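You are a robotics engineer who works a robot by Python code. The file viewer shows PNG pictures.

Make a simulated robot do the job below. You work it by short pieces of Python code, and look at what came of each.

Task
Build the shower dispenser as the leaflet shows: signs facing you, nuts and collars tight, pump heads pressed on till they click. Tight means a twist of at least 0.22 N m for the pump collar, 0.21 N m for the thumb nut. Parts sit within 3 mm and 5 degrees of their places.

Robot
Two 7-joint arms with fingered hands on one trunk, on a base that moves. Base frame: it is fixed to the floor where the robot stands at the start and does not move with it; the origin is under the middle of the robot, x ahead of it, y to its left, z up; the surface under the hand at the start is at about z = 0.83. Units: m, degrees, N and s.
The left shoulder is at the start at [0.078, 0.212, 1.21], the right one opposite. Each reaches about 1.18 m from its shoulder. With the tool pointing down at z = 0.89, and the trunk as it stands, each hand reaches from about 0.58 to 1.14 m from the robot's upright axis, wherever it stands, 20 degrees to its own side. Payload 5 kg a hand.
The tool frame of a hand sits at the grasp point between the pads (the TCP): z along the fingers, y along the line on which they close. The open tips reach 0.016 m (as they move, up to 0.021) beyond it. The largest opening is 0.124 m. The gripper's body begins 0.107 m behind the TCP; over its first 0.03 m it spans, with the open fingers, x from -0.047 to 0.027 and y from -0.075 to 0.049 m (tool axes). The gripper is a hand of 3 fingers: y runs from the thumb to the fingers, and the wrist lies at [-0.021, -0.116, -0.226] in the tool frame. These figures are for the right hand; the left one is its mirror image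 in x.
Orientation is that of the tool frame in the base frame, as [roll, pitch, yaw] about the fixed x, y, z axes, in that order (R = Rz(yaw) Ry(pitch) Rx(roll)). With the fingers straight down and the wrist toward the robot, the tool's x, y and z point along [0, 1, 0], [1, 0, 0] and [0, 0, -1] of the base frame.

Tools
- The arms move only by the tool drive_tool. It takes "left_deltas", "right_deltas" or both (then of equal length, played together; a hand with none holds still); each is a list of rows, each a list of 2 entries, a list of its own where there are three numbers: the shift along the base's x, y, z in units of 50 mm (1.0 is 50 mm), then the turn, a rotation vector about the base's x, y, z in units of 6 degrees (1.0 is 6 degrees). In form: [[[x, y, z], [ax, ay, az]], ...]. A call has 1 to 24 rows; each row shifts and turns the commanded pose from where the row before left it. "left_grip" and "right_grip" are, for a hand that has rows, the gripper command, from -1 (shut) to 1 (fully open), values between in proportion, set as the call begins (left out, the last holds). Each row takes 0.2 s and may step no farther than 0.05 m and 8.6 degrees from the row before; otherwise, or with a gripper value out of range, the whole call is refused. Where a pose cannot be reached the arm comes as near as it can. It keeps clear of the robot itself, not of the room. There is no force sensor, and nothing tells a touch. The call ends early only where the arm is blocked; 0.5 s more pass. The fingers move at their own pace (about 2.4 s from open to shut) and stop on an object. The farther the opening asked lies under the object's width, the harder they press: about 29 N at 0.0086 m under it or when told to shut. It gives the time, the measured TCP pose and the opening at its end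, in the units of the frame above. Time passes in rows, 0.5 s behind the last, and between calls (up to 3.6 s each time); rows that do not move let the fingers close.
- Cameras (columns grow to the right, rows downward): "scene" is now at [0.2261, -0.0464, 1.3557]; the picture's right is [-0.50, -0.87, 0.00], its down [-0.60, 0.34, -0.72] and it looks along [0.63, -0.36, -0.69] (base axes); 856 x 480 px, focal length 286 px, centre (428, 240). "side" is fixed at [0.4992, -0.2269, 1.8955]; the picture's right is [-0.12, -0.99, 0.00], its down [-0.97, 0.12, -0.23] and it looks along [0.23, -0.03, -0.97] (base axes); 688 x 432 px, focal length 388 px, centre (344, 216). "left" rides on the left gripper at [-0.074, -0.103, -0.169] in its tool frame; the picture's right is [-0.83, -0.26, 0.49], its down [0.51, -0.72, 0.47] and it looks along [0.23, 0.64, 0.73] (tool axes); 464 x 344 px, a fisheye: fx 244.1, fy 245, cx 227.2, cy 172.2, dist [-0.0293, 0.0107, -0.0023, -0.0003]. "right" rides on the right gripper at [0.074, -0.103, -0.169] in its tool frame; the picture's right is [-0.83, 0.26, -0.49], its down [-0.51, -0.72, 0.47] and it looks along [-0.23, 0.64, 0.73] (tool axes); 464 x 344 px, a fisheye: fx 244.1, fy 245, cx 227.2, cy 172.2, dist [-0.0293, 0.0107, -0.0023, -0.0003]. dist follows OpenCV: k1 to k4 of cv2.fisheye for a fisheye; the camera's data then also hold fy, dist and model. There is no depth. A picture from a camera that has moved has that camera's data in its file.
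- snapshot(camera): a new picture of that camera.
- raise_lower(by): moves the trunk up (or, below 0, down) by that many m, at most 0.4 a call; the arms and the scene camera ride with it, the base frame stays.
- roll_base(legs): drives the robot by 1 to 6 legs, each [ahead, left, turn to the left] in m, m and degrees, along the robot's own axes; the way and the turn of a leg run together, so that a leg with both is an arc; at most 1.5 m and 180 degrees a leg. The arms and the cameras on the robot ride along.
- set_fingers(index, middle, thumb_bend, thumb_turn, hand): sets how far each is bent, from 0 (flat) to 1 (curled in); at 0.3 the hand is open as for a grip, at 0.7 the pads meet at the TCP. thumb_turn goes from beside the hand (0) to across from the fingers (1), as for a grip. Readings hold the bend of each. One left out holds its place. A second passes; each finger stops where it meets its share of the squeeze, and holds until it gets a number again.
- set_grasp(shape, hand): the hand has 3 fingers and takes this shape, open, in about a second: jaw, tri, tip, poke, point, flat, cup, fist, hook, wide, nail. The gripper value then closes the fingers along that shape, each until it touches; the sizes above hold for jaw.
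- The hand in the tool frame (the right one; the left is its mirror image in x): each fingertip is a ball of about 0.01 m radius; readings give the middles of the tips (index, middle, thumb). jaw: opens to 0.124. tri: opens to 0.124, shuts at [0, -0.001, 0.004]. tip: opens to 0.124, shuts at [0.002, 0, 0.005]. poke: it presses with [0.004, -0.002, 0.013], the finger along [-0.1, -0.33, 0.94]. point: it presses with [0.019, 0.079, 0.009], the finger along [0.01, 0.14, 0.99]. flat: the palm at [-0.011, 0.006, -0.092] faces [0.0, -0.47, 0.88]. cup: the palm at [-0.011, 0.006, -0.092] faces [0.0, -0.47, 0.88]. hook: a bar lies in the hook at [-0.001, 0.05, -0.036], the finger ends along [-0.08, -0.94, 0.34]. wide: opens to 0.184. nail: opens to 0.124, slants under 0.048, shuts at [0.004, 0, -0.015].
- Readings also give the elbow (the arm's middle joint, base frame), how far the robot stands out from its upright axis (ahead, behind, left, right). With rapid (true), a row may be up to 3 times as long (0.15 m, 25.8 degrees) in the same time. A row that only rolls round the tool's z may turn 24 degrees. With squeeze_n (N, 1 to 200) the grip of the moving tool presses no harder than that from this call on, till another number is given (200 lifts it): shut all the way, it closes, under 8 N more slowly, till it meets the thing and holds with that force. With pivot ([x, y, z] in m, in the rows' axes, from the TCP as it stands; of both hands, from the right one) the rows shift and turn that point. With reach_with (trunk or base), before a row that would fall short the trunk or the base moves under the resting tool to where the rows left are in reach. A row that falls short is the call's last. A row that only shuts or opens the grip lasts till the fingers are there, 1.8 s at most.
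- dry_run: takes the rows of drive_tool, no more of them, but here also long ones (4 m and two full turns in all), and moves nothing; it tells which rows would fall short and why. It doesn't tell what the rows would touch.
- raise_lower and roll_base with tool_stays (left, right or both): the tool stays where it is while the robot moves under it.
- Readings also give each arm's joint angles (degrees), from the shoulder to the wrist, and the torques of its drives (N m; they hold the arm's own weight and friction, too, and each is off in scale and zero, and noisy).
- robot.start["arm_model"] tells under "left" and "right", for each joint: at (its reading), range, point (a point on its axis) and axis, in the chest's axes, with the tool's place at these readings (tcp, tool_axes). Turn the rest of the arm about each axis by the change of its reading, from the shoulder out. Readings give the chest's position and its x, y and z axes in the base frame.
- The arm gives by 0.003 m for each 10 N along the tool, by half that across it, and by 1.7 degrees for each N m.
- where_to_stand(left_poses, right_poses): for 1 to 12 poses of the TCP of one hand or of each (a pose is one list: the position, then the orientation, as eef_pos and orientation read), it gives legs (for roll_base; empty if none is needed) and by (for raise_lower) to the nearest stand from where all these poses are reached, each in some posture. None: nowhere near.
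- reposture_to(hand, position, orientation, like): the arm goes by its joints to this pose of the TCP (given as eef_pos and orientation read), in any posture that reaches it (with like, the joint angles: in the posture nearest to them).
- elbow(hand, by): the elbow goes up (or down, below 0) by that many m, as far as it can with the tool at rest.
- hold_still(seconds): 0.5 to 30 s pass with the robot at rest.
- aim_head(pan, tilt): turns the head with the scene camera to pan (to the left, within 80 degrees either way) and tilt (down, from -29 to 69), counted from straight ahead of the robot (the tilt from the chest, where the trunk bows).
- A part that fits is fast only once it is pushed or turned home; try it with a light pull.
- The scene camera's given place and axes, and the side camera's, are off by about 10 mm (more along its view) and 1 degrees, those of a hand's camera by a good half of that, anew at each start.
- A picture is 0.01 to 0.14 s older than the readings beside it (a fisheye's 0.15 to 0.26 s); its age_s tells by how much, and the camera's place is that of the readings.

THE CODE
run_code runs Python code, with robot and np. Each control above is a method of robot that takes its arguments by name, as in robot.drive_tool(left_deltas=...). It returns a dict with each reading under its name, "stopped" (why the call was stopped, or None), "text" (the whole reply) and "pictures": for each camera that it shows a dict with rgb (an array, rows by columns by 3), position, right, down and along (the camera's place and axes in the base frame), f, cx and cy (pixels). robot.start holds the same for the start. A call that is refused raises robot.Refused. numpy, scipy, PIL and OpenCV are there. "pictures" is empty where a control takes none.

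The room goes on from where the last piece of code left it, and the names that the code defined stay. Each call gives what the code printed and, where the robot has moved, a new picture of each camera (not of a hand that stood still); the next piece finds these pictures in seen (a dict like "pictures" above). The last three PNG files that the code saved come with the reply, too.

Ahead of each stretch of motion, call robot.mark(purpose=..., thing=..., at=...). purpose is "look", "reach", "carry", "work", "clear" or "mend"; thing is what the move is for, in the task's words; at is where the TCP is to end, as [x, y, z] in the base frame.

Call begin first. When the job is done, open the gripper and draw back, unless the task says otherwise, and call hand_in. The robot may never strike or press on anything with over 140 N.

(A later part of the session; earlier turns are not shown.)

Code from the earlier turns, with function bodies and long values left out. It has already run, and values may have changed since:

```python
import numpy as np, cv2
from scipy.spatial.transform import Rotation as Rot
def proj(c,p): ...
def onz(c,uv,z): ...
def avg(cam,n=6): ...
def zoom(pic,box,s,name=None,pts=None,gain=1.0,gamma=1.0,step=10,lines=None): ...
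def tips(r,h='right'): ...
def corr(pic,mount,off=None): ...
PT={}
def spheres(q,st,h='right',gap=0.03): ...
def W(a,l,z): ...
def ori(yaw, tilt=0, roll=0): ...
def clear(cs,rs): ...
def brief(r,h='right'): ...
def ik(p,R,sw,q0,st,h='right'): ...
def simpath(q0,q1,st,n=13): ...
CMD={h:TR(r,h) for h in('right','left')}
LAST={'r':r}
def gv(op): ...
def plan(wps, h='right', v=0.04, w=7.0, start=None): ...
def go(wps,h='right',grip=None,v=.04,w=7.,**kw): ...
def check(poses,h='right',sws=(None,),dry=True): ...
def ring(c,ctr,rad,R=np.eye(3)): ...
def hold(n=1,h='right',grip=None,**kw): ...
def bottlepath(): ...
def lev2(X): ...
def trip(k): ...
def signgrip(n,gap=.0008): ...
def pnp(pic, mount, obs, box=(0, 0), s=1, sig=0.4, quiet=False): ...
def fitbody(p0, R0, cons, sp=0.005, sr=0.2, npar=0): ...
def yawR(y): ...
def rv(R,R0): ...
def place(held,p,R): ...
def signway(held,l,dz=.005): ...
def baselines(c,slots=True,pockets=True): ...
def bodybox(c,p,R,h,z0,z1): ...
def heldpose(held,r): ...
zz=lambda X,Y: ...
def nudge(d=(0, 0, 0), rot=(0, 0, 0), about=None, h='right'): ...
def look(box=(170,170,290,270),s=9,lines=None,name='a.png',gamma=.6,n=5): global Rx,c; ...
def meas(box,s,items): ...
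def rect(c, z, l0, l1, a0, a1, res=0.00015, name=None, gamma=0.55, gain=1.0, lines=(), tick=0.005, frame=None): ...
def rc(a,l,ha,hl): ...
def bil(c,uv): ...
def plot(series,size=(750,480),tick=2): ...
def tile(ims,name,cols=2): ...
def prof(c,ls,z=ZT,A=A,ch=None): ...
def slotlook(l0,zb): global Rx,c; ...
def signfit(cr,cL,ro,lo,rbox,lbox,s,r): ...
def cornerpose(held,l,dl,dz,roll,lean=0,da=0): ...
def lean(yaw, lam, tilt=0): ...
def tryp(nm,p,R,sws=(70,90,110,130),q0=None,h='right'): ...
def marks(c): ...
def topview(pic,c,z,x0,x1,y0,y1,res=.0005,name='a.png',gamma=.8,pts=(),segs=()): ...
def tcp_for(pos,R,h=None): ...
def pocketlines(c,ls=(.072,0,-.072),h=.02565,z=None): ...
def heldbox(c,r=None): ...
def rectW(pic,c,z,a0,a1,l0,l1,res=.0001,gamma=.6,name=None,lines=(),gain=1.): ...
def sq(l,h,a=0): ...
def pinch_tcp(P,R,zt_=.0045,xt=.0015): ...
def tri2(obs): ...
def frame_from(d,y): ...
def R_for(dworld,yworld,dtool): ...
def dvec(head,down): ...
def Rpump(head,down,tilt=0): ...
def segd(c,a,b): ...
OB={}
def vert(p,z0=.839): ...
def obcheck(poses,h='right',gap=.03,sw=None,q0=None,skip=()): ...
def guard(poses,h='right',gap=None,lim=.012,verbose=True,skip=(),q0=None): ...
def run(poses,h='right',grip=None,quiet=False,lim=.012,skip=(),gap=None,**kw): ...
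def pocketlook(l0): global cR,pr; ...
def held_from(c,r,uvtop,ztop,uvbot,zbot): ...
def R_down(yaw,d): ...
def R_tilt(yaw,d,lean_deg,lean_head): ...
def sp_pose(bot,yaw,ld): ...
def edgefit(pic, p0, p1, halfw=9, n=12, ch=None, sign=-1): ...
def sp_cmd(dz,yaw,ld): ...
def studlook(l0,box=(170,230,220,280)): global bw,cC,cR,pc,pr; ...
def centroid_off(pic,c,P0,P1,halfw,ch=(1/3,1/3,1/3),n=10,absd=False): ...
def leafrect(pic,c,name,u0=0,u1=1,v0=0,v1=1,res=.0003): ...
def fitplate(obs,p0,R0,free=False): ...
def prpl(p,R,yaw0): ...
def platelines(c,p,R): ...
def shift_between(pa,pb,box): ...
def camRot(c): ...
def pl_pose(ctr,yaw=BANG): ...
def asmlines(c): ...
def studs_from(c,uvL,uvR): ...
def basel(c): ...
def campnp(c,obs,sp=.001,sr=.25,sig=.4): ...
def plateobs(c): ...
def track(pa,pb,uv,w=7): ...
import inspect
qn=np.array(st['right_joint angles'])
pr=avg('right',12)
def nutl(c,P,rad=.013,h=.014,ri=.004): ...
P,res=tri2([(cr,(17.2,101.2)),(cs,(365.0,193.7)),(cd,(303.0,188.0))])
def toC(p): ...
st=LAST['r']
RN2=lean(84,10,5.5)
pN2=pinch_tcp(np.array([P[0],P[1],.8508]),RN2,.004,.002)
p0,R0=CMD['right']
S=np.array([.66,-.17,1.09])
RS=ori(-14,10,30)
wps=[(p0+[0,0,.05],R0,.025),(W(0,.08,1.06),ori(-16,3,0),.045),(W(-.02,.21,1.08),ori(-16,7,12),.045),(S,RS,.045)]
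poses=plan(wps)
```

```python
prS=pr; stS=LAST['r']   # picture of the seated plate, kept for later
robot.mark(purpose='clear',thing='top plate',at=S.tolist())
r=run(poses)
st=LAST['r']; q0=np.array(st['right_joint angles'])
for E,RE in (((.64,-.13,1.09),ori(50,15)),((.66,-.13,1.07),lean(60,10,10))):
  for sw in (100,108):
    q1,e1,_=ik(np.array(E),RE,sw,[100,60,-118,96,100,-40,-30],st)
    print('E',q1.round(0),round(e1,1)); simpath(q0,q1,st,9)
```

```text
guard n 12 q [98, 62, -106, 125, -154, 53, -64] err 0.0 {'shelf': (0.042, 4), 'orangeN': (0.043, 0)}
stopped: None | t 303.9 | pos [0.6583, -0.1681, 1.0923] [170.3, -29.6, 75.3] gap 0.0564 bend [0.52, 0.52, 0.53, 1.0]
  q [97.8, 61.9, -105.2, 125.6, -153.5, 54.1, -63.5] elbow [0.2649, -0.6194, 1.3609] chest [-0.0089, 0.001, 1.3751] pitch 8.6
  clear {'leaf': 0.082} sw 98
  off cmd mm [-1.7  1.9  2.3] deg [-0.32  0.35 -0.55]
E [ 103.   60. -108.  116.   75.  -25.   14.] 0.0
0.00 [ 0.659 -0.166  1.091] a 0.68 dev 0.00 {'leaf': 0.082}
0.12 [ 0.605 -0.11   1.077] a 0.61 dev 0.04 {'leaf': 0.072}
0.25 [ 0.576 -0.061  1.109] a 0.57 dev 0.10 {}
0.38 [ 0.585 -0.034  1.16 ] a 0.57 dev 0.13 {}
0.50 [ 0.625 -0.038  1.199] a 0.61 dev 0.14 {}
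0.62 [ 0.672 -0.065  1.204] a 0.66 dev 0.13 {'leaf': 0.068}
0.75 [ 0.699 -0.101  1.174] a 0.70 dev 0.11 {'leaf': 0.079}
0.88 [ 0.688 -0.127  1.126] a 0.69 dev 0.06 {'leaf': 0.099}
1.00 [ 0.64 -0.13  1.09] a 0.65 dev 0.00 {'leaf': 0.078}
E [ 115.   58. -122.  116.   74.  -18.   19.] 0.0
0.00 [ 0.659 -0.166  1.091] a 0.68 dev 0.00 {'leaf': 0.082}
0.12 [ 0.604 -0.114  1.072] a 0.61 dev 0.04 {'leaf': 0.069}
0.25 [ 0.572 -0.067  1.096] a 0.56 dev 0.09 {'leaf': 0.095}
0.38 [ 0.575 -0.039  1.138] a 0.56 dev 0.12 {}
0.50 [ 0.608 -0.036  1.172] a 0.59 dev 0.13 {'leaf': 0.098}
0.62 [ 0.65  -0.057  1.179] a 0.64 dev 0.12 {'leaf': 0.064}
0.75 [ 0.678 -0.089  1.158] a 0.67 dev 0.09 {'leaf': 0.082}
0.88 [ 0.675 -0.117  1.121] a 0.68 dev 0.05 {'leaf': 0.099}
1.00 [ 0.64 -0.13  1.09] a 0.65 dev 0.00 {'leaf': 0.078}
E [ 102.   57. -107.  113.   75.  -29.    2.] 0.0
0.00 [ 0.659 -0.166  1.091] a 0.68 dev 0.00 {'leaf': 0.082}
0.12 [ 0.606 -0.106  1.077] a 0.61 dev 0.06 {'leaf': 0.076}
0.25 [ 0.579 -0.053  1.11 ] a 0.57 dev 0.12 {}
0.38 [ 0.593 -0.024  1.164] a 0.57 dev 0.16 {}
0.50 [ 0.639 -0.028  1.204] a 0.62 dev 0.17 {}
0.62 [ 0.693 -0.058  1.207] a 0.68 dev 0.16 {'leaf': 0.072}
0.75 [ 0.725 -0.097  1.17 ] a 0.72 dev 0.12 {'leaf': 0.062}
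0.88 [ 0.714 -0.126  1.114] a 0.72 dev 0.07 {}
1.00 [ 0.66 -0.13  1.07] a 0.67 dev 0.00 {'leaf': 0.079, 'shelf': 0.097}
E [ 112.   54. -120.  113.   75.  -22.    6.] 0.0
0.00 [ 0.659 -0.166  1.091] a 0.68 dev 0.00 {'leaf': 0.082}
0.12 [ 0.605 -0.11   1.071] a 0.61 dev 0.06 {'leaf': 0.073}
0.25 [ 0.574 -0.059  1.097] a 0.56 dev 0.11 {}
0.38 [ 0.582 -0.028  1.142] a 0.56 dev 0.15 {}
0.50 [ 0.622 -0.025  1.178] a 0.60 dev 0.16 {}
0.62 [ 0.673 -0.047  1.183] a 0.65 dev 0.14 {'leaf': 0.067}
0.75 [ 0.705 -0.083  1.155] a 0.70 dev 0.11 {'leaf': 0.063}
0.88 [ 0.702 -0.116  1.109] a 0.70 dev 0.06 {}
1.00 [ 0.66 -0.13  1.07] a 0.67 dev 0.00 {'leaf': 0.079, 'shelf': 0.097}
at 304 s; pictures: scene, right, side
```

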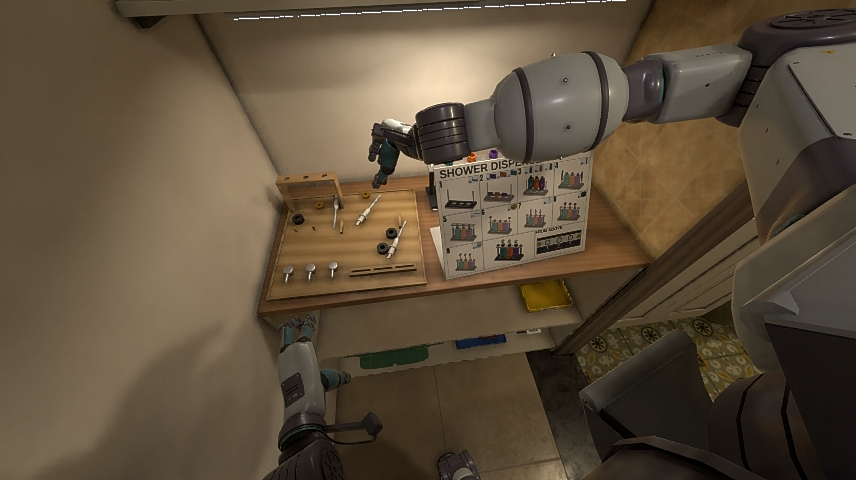

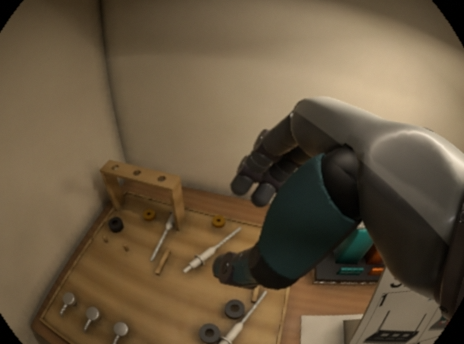

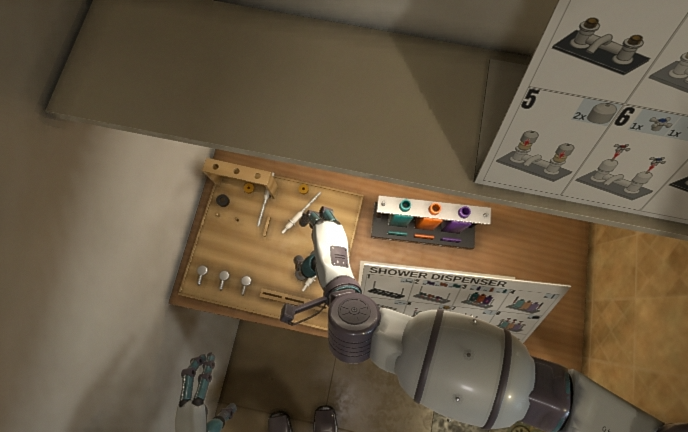

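```python
pdA=avg('side',16);psA=avg('scene',16);plA=avg('left',16);prA=avg('right',12)
def rpy(R): return Rot.from_matrix(R).as_euler('xyz',degrees=True).tolist()
E=np.array([.66,-.13,1.08]);RE=lean(58,8,11)
q1,e1,_=ik(E,RE,106,[100,60,-118,96,100,-40,-30],st);print(q1.round(0))
robot.mark(purpose='reach',thing='thumb nut',at=pN2.round(3).tolist())
try:
    r=robot.reposture_to(hand='right',position=E.tolist(),orientation=rpy(RE),like=q1.round(1).tolist())
    LAST['r']=r; CMD['right']=(E,RE); brief(r); print(r['text'][:300]); print(r["right joints allow a turn about the tool's z of"])
except robot.Refused as e: print('refused',e)
```

```text
[ 111.   55. -117.  113.   77.  -24.    6.]
stopped: None | t 310.8 | pos [0.6594, -0.1312, 1.0785] [169.0, 7.9, 146.6] gap 0.0564 bend [0.52, 0.51, 0.53, 1.0]
  q [107.4, 56.1, -112.8, 113.2, 76.5, -26.0, 4.7] elbow [0.3035, -0.5898, 1.4016] chest [-0.0087, 0.0012, 1.3751] pitch 8.6
  clear {'shelf': 0.091} sw 103
clock: 310.8
left_eef_pos: [0.3772, 0.0739, 0.914]
left_orientation: [151.0, 17.1, 94.8]
left_finger_gap: 0.1236
left_shape: jaw
left_bend: [0.3, 0.3, 0.3, 0.97]
left_fingertips: [[-0.0098, 0.0721, 0.0036], [0.0147, 0.0719, 0.0052], [-0.0001, -0.0718, 0.002]]
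left_joint angles: [-34.2, -14.5, -9.5, 
Traceback (most recent call last):
  File "code166", line 8, in <module>
    LAST['r']=r; CMD['right']=(E,RE); brief(r); print(r['text'][:300]); print(r["right joints allow a turn about the tool's z of"])
                                                                              ~^^^^^^^^^^^^^^^^^^^^^^^^^^^^^^^^^^^^^^^^^^^^^^^^^^^
KeyError: "right joints allow a turn about the tool's z of"
at 311 s; pictures: scene, right, side
```

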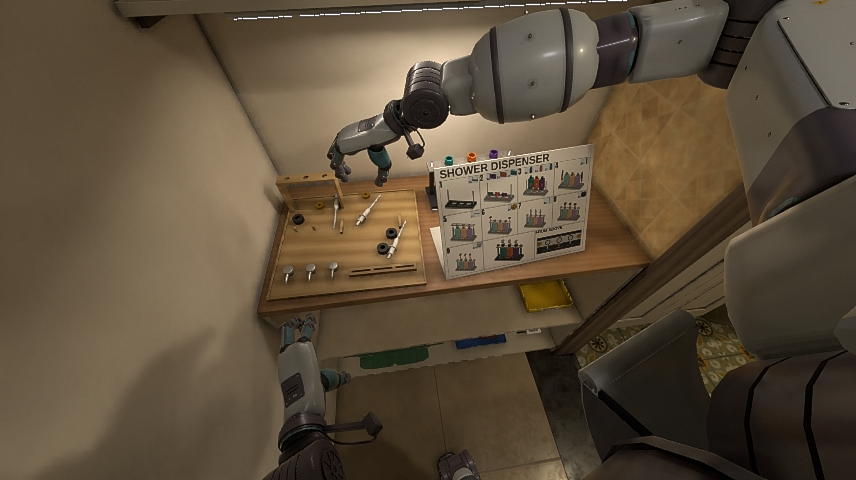

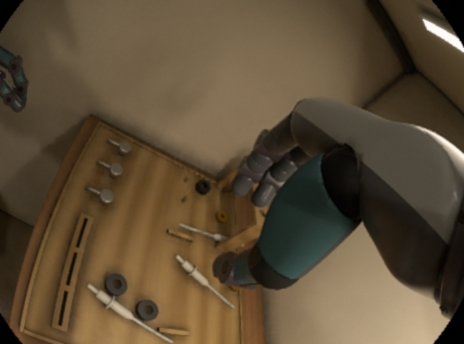

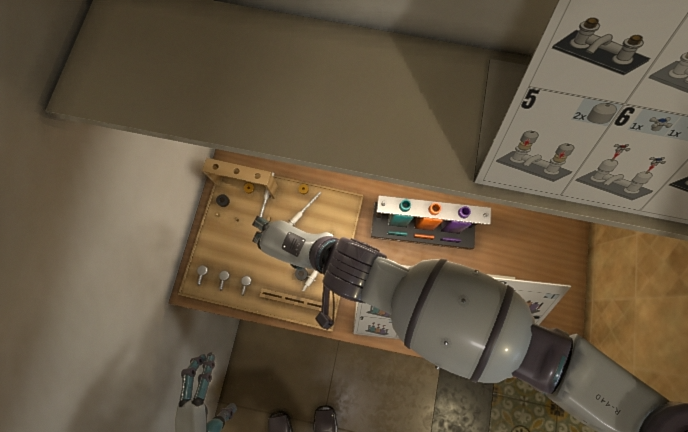

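```python
r=robot.set_grasp(shape='tip',hand='right'); LAST['r']=r
poses=plan([(np.array([.77,-.15,.97]),lean(76,10,7),.04),(pN2+[-.004,0,.04],RN2,.035)])
guard(poses); check(poses)
r=run(poses,grip=gv(.040))
print(r['right_fingertips'],tips(r))
pr=avg('right',10);pl=avg('left',10);cr=corr(pr,'right');cl_=corr(pl,'left')
zoom(pr,(150,150,310,300),7,'/tmp/t.png',gain=1.5,lines=nutl(cr,PT['nut2'],h=.009),pts=list(proj(cr,tips(r))))
```

```text
guard n 9 q [82, 32, -93, 54, 129, -49, -86] err 0.0 {'leaf': (0.034, 8), 'back': (0.029, 8), 'rackF': (0.042, 8), 'rackB': (0.038, 8), 'rackR': (0.043, 8)}
check sw None n 9 end q [ 82.  32. -93.  54. 129. -49. -86.] sw 95 err 0.0 {'leaf': (0.034, 8), 'shelf': (0.067, 2), 'back': (0.029, 8)}
  dry: every row is in reach
guard n 9 q [82, 32, -93, 54, 129, -49, -86] err 0.0 {'leaf': (0.034, 8), 'back': (0.029, 8), 'rackF': (0.042, 8), 'rackB': (0.038, 8), 'rackR': (0.043, 8)}
stopped: None | t 314.8 | pos [0.8477, -0.1621, 0.8941] [174.5, 10.1, 173.1] gap 0.0394 bend [0.57, 0.93, 0.57, 1.0]
  q [80.8, 31.8, -90.9, 54.3, 126.2, -49.7, -85.2] elbow [0.4136, -0.4318, 1.2393] chest [-0.0092, 0.0012, 1.3751] pitch 8.6
  clear {'leaf': 0.03, 'back': 0.029, 'top': 0.097} sw 93
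  off cmd mm [-0.5  0.2 -1. ] deg [-0.1  -0.14  0.05]
[[0.001, 0.0285, 0.0057], [-0.0135, -0.0039, -0.0562], [0.0003, -0.0294, 0.0037]] [[ 0.8507 -0.1333  0.891 ]
 [ 0.8501 -0.1717  0.9512]
 [ 0.8451 -0.1909  0.8876]]
at 315 s; pictures: scene, right, side, t.png
```

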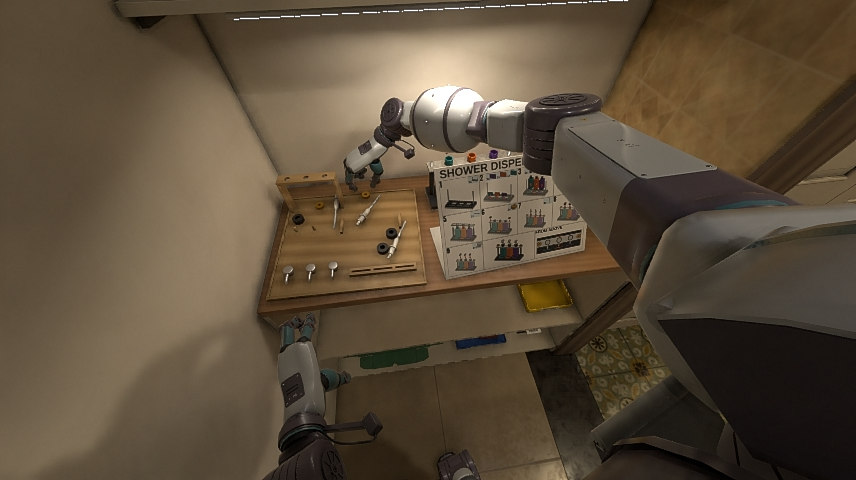

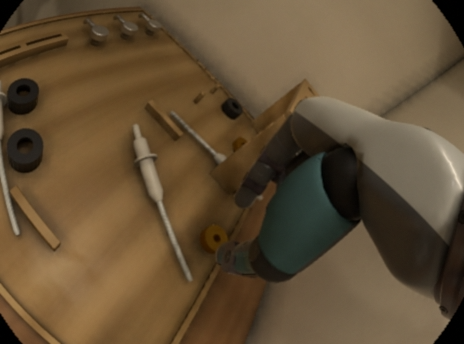

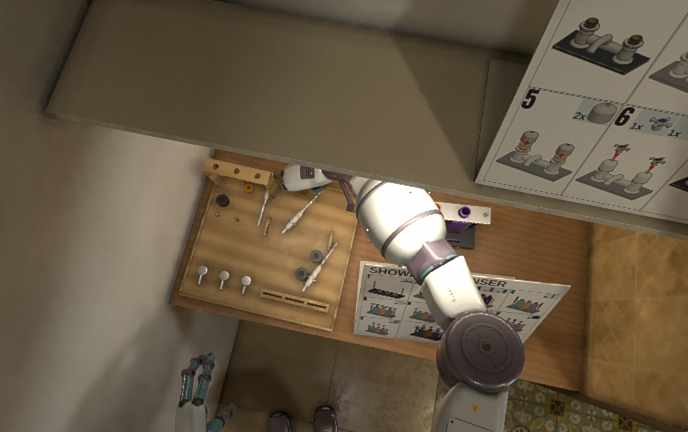

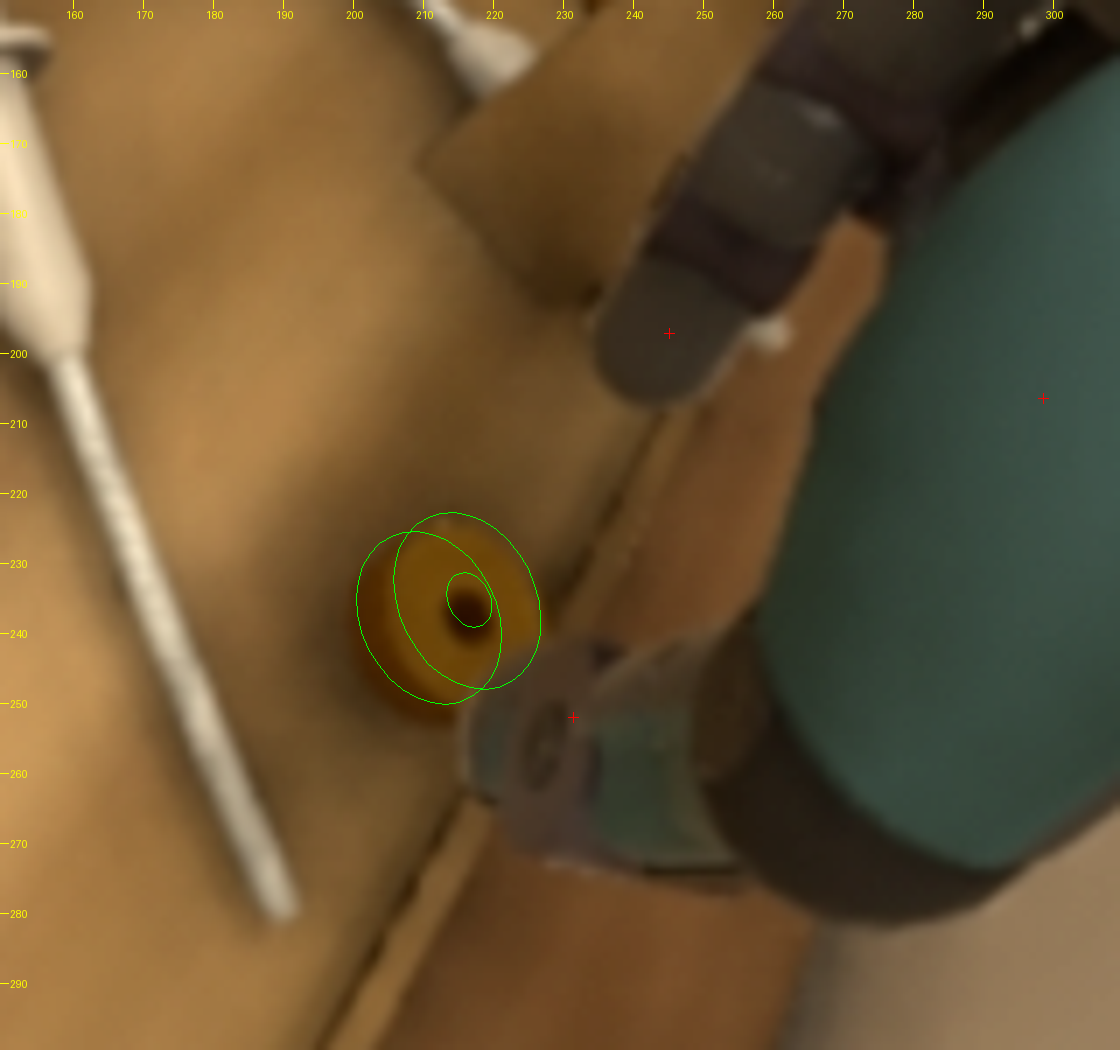

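```python
def darkc(pic,uv,rad=4,ch=(1,0,0),sign=-1):
    g=np.asarray(pic['rgb'],np.float32)@np.array(ch,np.float32); u=np.array(uv,float)
    for it in range(5):
        n=int(rad*4)*2+1; xs=np.linspace(-rad,rad,n); X,Y=np.meshgrid(xs,xs)
        v=cv2.remap(g,(X+u[0]).astype(np.float32),(Y+u[1]).astype(np.float32),cv2.INTER_CUBIC)*sign
        m=np.hypot(X,Y)<=rad; lo=np.median(v[m&(np.hypot(X,Y)>rad*.85)]); w=np.clip(v-(lo+.35*(v[m].max()-lo)),0,None)*m
        u=u+np.array([(w*X).sum(),(w*Y).sum()])/w.sum()
    return u
uh=darkc(pr,(216.5,237.5),6);print(uh)
Pn=onz(cr,uh,.8536);print(Pn,(Pn-PT['nut2'])*1000)
print('tube tip',onz(cr,(189.5,279.5),.8416)-PT['pump3 tip'],'top',onz(cr,(135.3,124.5),.8555)-PT['pump3 top'])
T=tips(r)
ps=avg('scene',8);cs=corr(ps,'scene')
a=zoom(pl,(300,80,360,130),14,gain=1.5,lines=nutl(cl_,PT['nut2'],h=.009)+[ring(cl_,t,.01,camRot(cl_)) for t in T[[0,2]]])
b=zoom(ps,(335,160,395,210),14,gain=1.5,lines=nutl(cs,PT['nut2'],h=.009)+[ring(cs,t,.01,camRot(cs)) for t in T[[0,2]]])
c=zoom(pr,(110,100,170,170),10,gain=1.5,pts=[proj(cr,PT['pump3 top'])])
tile([a,b,c],'/tmp/t.png')
```

```text
[216.3782 237.802 ]
[ 0.8512 -0.1645  0.8536] [ 0.2621 -2.7871  0.016 ]
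tube tip [-0.    -0.003 -0.   ] top [ 0.0003 -0.0053 -0.    ]
at 315 s; pictures: t.png
```

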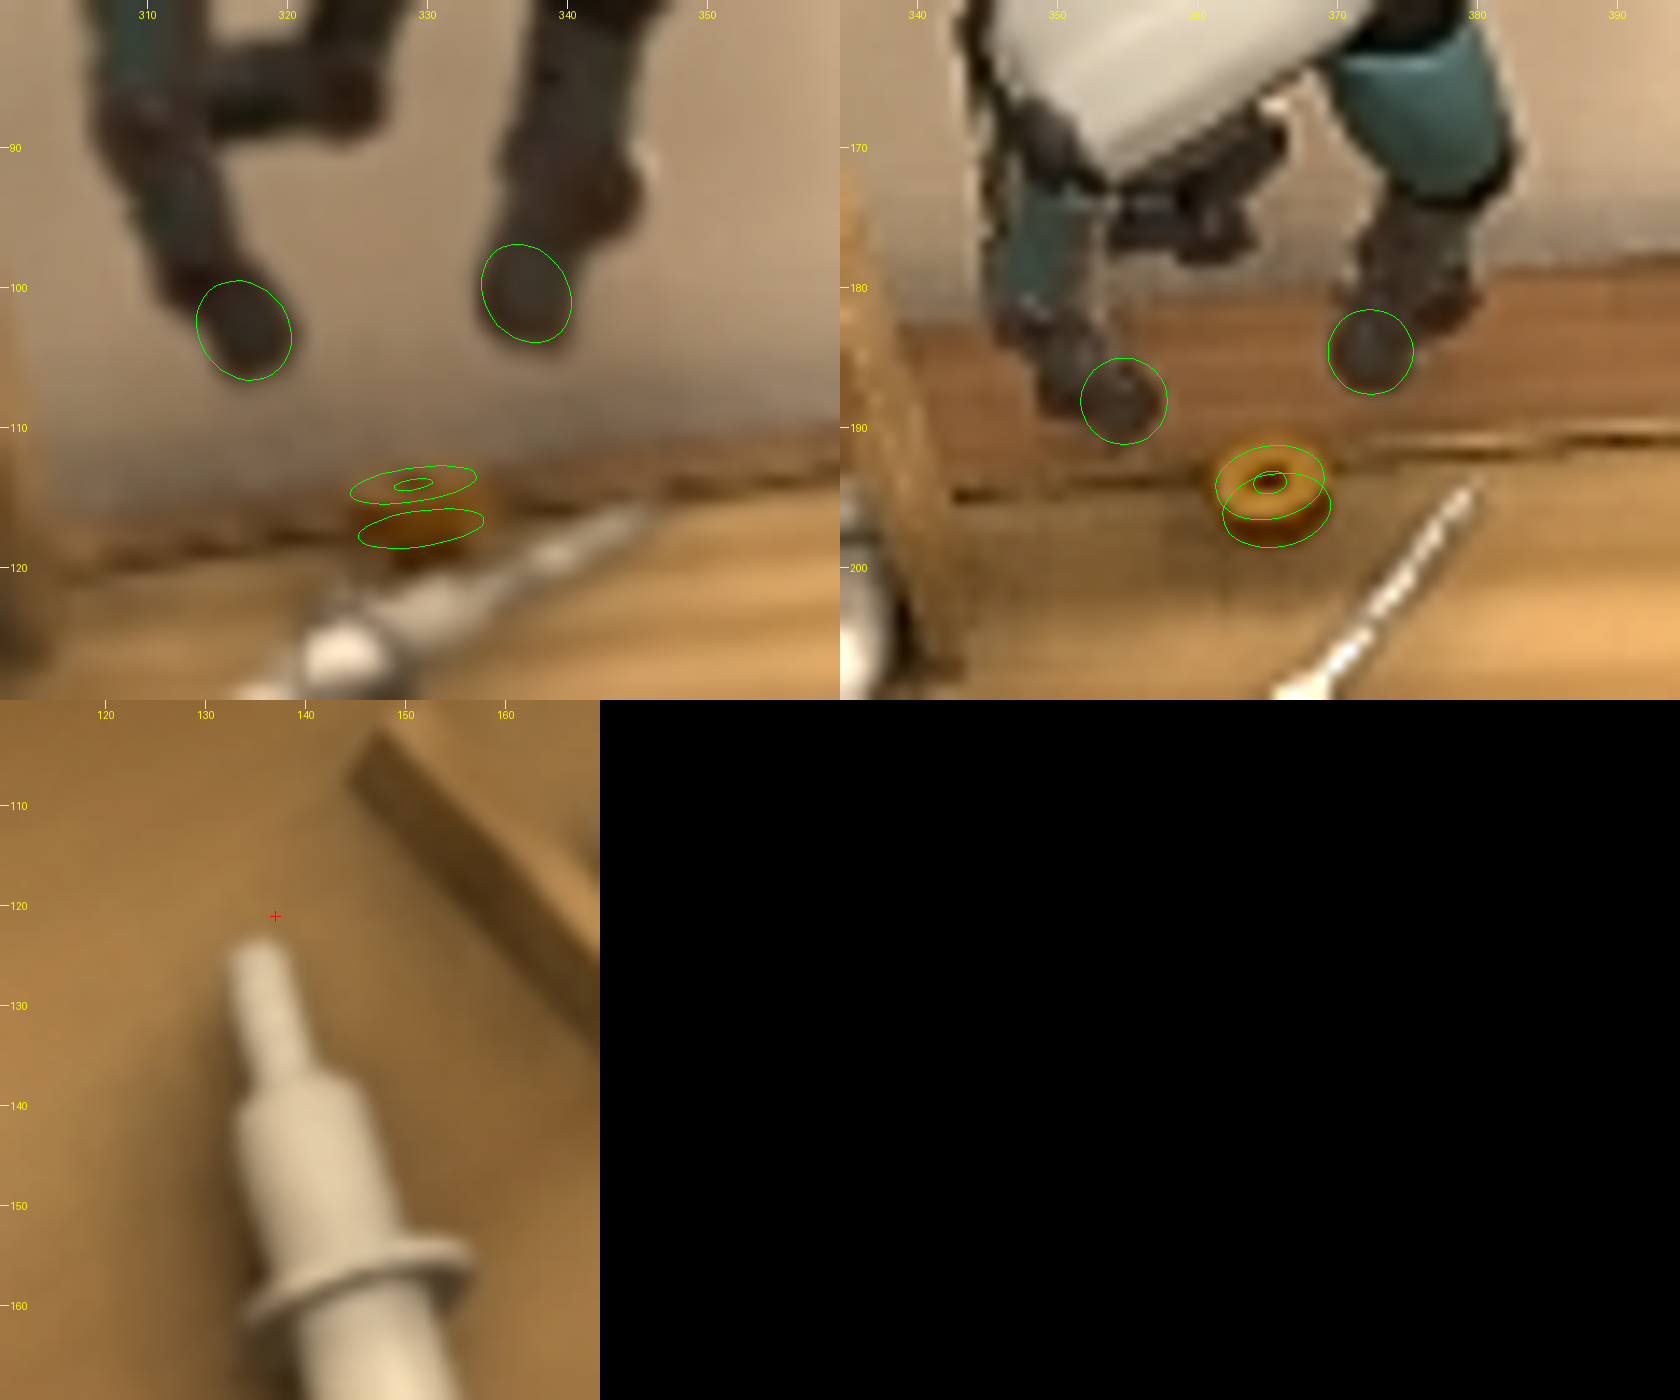

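```python
RN2=lean(84,9,2.5); pN2=pinch_tcp(np.array([.8511,-.1625,.8512]),RN2,.0045,.0007)
poses=plan([(pN2+[0,0,.016],RN2,.02),(pN2,RN2,.008)])
guard(poses);check(poses,sws=(None,93,100,105))
```

```text
guard n 5 q [79, 28, -92, 48, 125, -51, -86] err 0.0 {'leaf': (0.016, 4), 'back': (0.024, 2), 'rackF': (0.033, 2), 'rackB': (0.028, 2), 'rackR': (0.035, 4)}
check sw None n 5 end q [ 79.  28. -92.  48. 125. -51. -86.] sw 94 err 0.0 {'leaf': (0.017, 4), 'back': (0.024, 2), 'top': (0.062, 4)}
check sw 93 n 5 end q [ 79.  28. -91.  48. 125. -51. -86.] sw 93 err 0.0 {'leaf': (0.016, 4), 'back': (0.024, 2), 'top': (0.062, 4)}
check sw 100 n 5 end q [ 82.  28. -99.  48. 133. -48. -89.] sw 100 err 0.0 {'leaf': (0.025, 4), 'back': (0.024, 2), 'top': (0.062, 4)}
check sw 105 n 5 end q [  84.   28. -105.   48.  138.  -47.  -91.] sw 105 err 0.0 {'leaf': (0.029, 3), 'back': (0.025, 2), 'top': (0.062, 4)}
  dry: every row is in reach
at 315 s; pictures: scene, side
```

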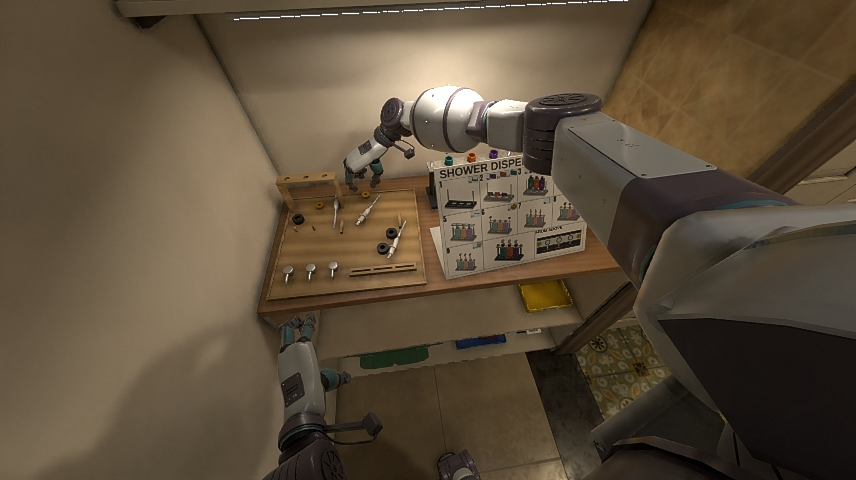

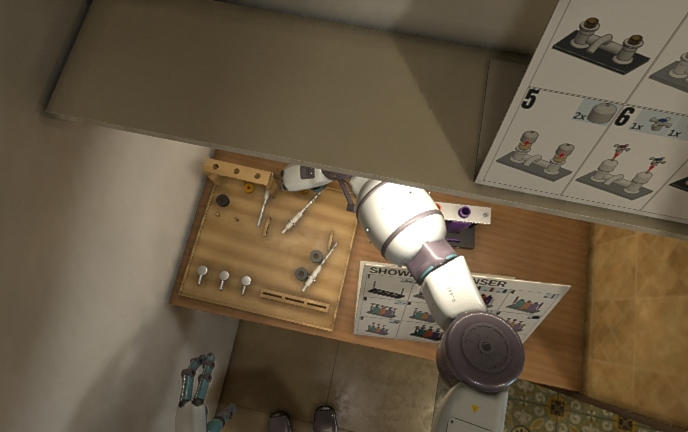

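```python
r=run(poses)
T=tips(r);print(T)
pr=avg('right',10);pl=avg('left',10);ps=avg('scene',8);cr=corr(pr,'right');cl_=corr(pl,'left');cs=corr(ps,'scene')
a=zoom(pl,(305,95,355,135),14,gain=1.7,lines=[ring(cl_,t,.01,camRot(cl_)) for t in T[[0,2]]])
b=zoom(ps,(340,175,390,215),14,gain=1.7,lines=[ring(cs,t,.01,camRot(cs)) for t in T[[0,2]]])
c=zoom(pr,(190,180,290,280),7,gain=1.7,lines=nutl(cr,PT['nut2'],h=.009),pts=list(proj(cr,T[[0,2]]))+[proj(cr,T[[0,2]].mean(0)+[0,0,.0026])])
tile([a,b,c],'/tmp/t.png')
```

```text
guard n 5 q [79, 28, -92, 48, 125, -51, -86] err 0.0 {'leaf': (0.016, 4), 'back': (0.024, 2), 'rackF': (0.033, 2), 'rackB': (0.028, 2), 'rackR': (0.035, 4)}
stopped: None | t 316.2 | pos [0.8497, -0.1627, 0.8565] [177.4, 9.0, 173.6] gap 0.0394 bend [0.57, 0.93, 0.57, 1.0]
  q [79.8, 28.2, -92.7, 48.6, 126.2, -50.3, -86.7] elbow [0.4251, -0.4042, 1.2298] chest [-0.0088, 0.0012, 1.3748] pitch 8.7
  clear {'leaf': 0.018, 'back': 0.025, 'top': 0.062} sw 94
  off cmd mm [-1.4 -0.   0.8] deg [ 0.07 -0.02  0.01]
[[ 0.8526 -0.1341  0.852 ]
 [ 0.8535 -0.1696  0.9139]
 [ 0.8476 -0.1919  0.8523]]
at 316 s; pictures: scene, right, side, t.png
```

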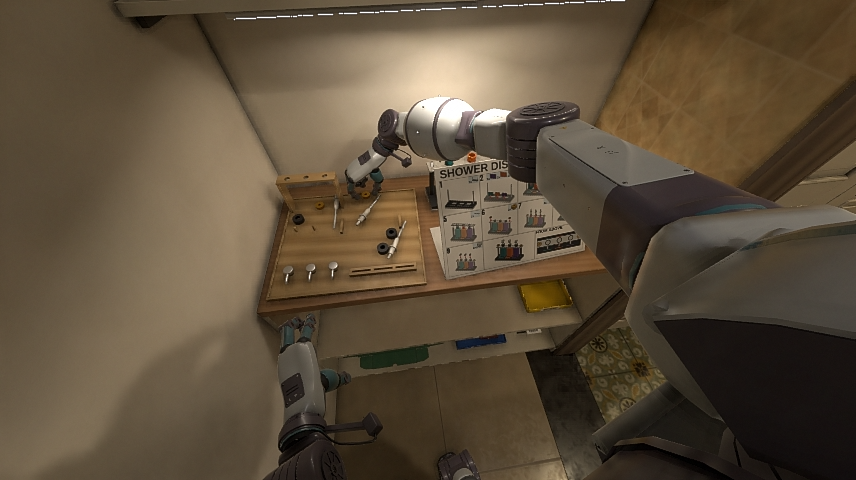

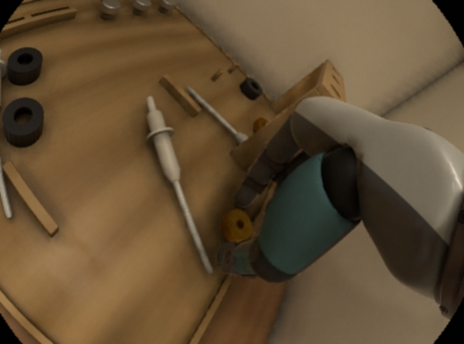

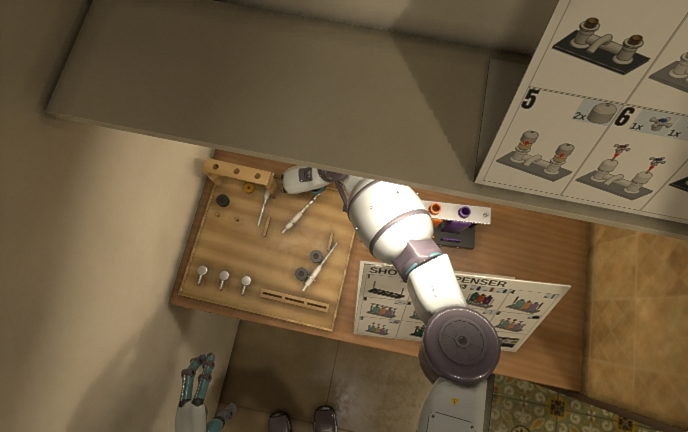

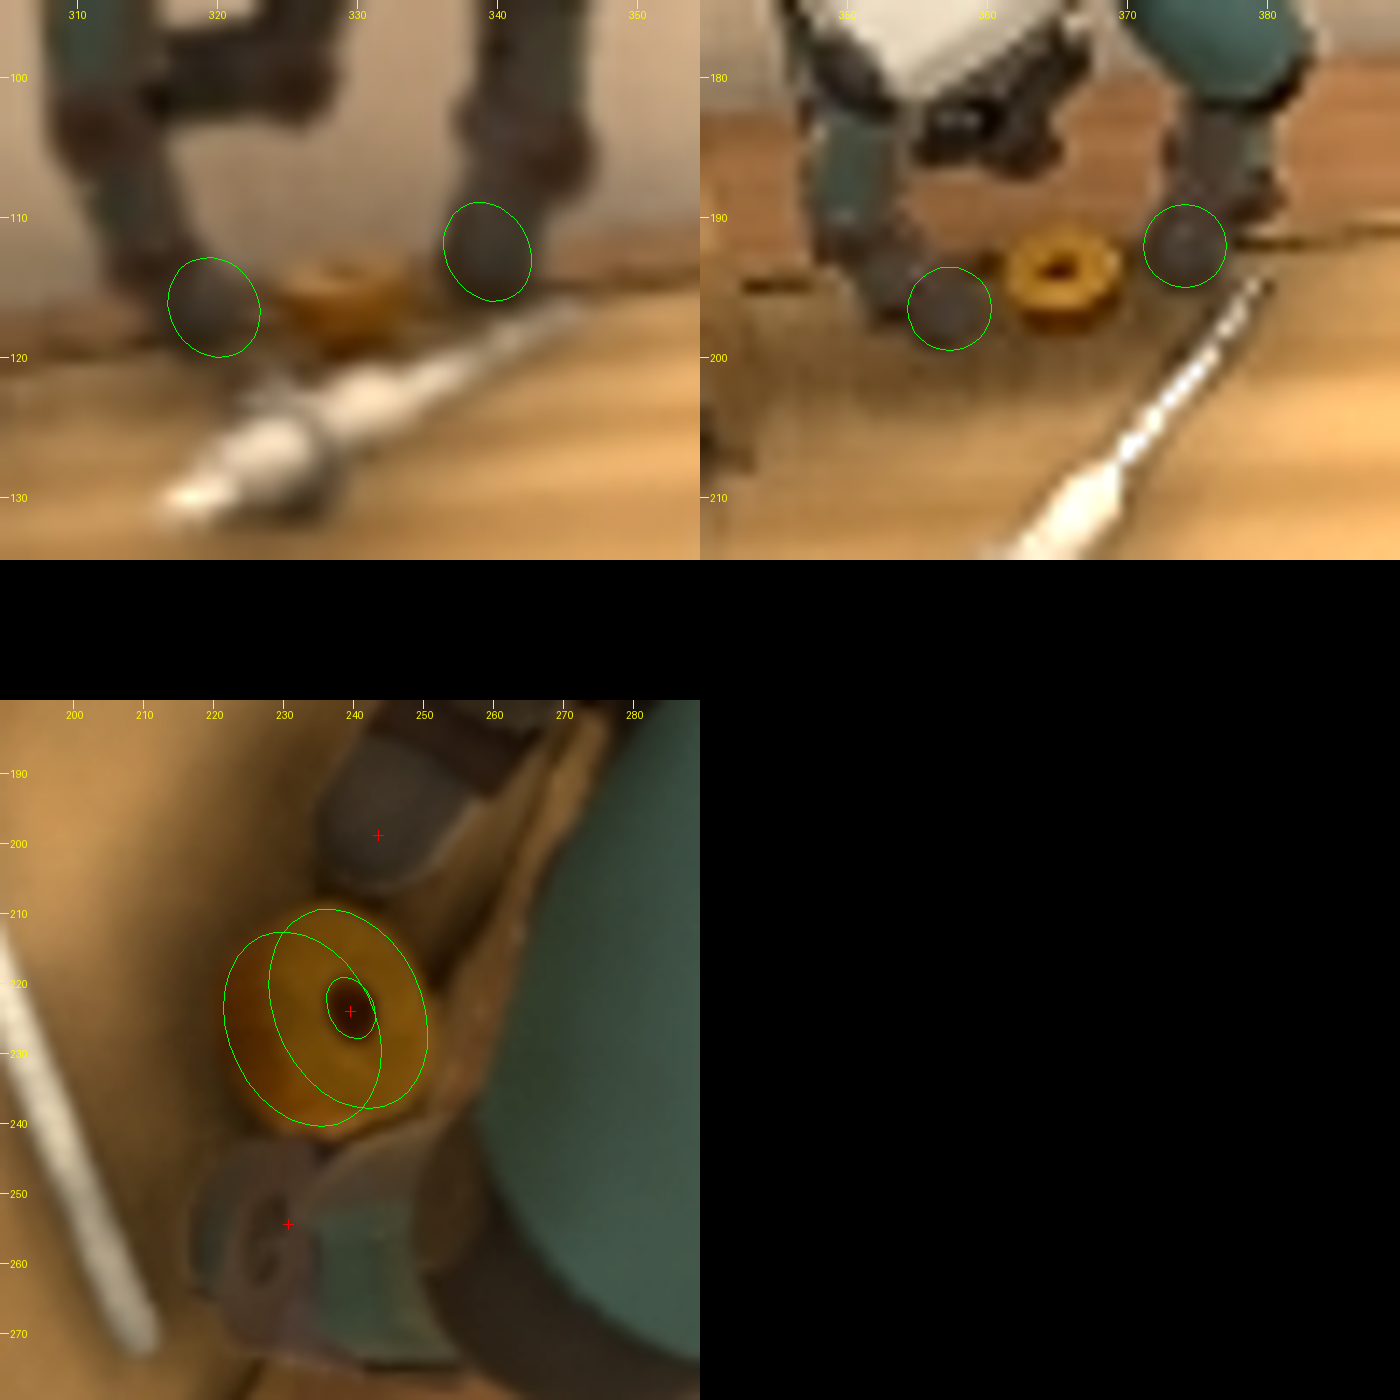

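```python
p,R=CMD['right']
r=run([(p+[0.0003,0,-.0013],R)],quiet=True)
r=hold(1,grip=-1,squeeze_n=14)
T=tips(r);print(T,r['right_fingertips'])
pr=avg('right',10);pl=avg('left',10);ps=avg('scene',8);cr=corr(pr,'right');cl_=corr(pl,'left');cs=corr(ps,'scene')
a=zoom(pl,(305,95,355,135),14,gain=1.7,lines=[ring(cl_,t,.01,camRot(cl_)) for t in T[[0,2]]])
b=zoom(ps,(340,175,390,215),14,gain=1.7,lines=[ring(cs,t,.01,camRot(cs)) for t in T[[0,2]]])
c=zoom(pr,(190,180,290,280),7,gain=1.7,lines=nutl(cr,PT['nut2'],h=.009),pts=list(proj(cr,T[[0,2]]))+[proj(cr,T[[0,2]].mean(0)+[0,0,.0026])])
tile([a,b,c],'/tmp/t.png'); prG=pr; rG=r
```

```text
stopped: None | t 318.6 | pos [0.8512, -0.1627, 0.856] [177.5, 9.0, 173.6] gap 0.0233 bend [0.63, 0.97, 0.62, 1.0]
  q [79.9, 28.1, -92.8, 48.3, 126.0, -50.4, -86.6] elbow [0.4267, -0.4072, 1.2262] chest [-0.0089, 0.0011, 1.3747] pitch 8.7
  clear {'leaf': 0.019, 'back': 0.024, 'top': 0.062} sw 94
  off cmd mm [-0.2 -0.   1.6] deg [-0.03 -0.01 -0.01]
[[ 0.8516 -0.1433  0.8515]
 [ 0.8533 -0.1694  0.9219]
 [ 0.8507 -0.1858  0.8523]] [[0.0024, 0.0191, 0.005], [-0.0131, -0.0036, -0.0649], [-0.0015, -0.0232, 0.003]]
at 319 s; pictures: scene, right, side, t.png
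```

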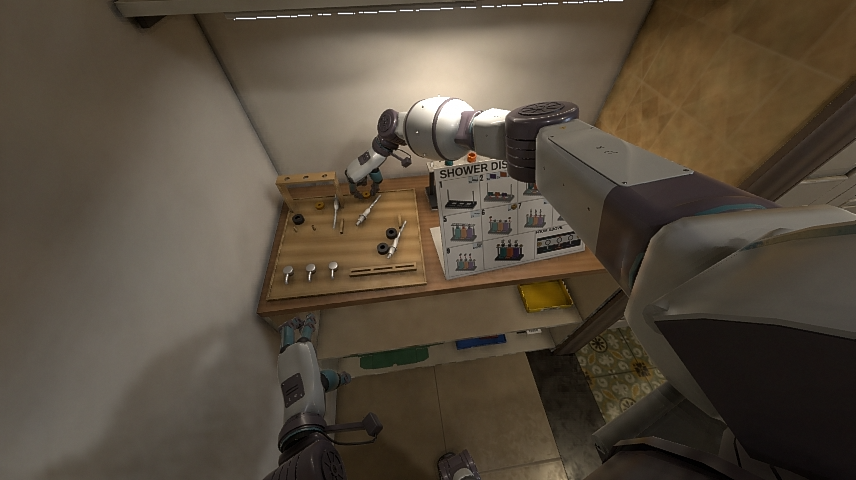

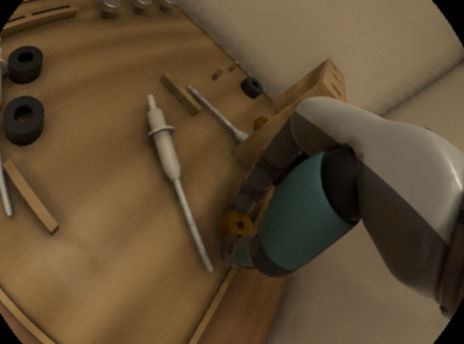

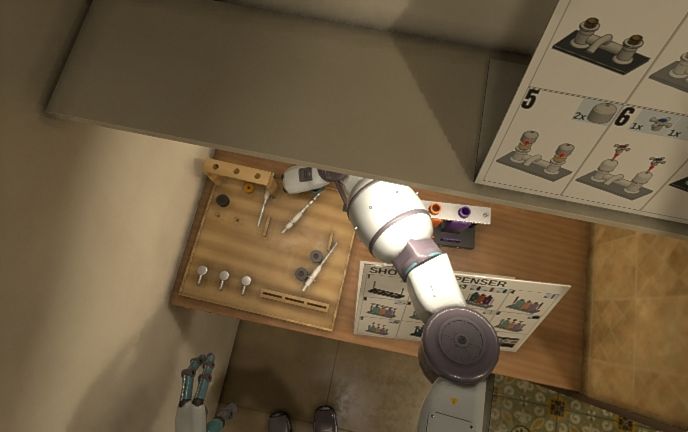

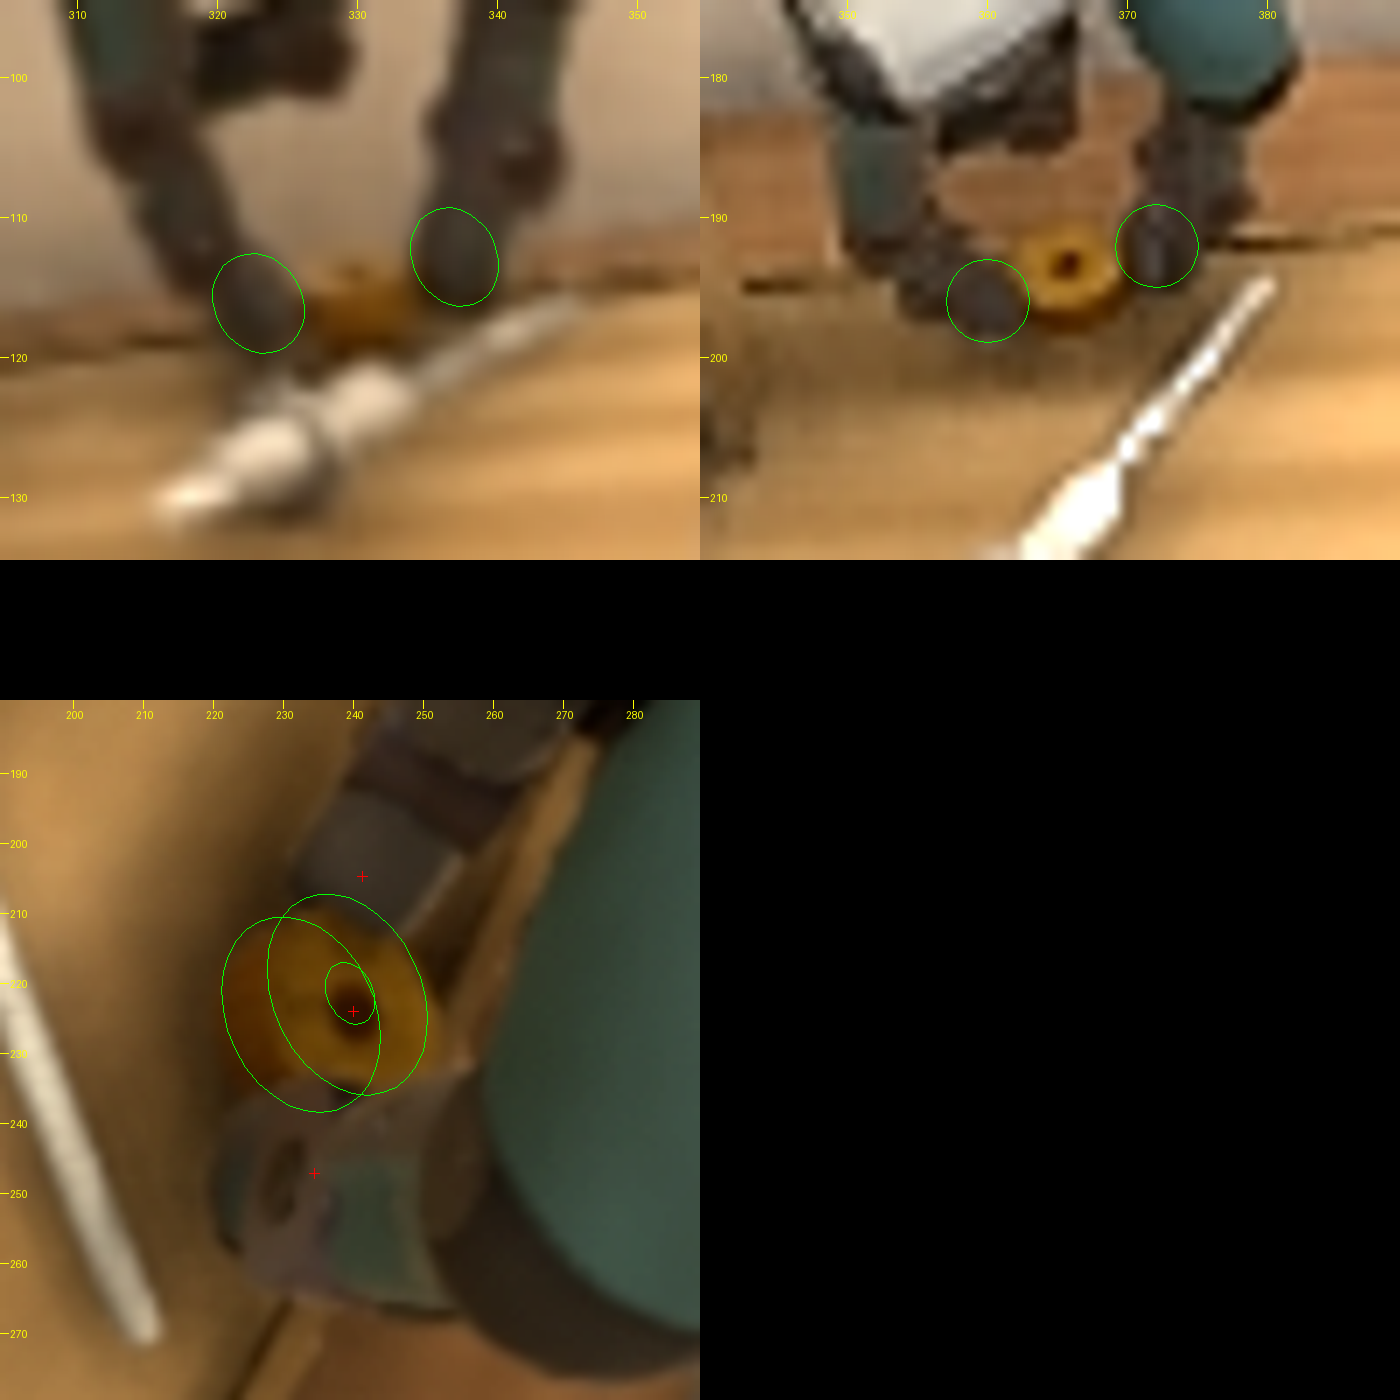

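```python
p,R=CMD['right']
robot.mark(purpose='carry',thing='thumb nut',at=W(0,-.125,1.0).round(3).tolist())
r=go([(p+[0,0,.012],R,.008),(p+[-.006,0,.045],R,.02)])
T=tips(r);print(r['right_fingertips'])
pr=avg('right',12);pl=avg('left',12);ps=avg('scene',8);cr=corr(pr,'right');cl_=corr(pl,'left');cs=corr(ps,'scene')
a=zoom(pl,(303,80,353,120),14,gain=1.9)
b=zoom(ps,(338,165,388,205),14,gain=1.7)
c=zoom(pr,(210,195,270,255),12,gain=2)
d=zoom(prG,(210,195,270,255),12,gain=2)
tile([a,b,c,d],'/tmp/t.png')
```

```text
guard n 5 q [83, 31, -94, 55, 125, -50, -82] err 0.0 {'leaf': (0.019, 0), 'back': (0.024, 0), 'rackF': (0.033, 1), 'rackB': (0.028, 1), 'rackR': (0.035, 1)}
stopped: None | t 320.1 | pos [0.8451, -0.1625, 0.8999] [177.3, 9.0, 173.5] gap 0.0219 bend [0.62, 1.0, 0.63, 1.0]
  q [83.3, 31.4, -94.3, 55.3, 125.2, -49.9, -81.8] elbow [0.4229, -0.4309, 1.2575] chest [-0.0095, 0.0001, 1.3747] pitch 8.8
  clear {'leaf': 0.041, 'back': 0.031} sw 95
  off cmd mm [-0.3  0.2  0.5] deg [ 0.16 -0.03 -0.08]
[[0.0019, 0.0199, 0.0056], [-0.0128, -0.0034, -0.071], [0.0006, -0.0224, 0.0041]]
at 320 s; pictures: scene, right, side, t.png
```

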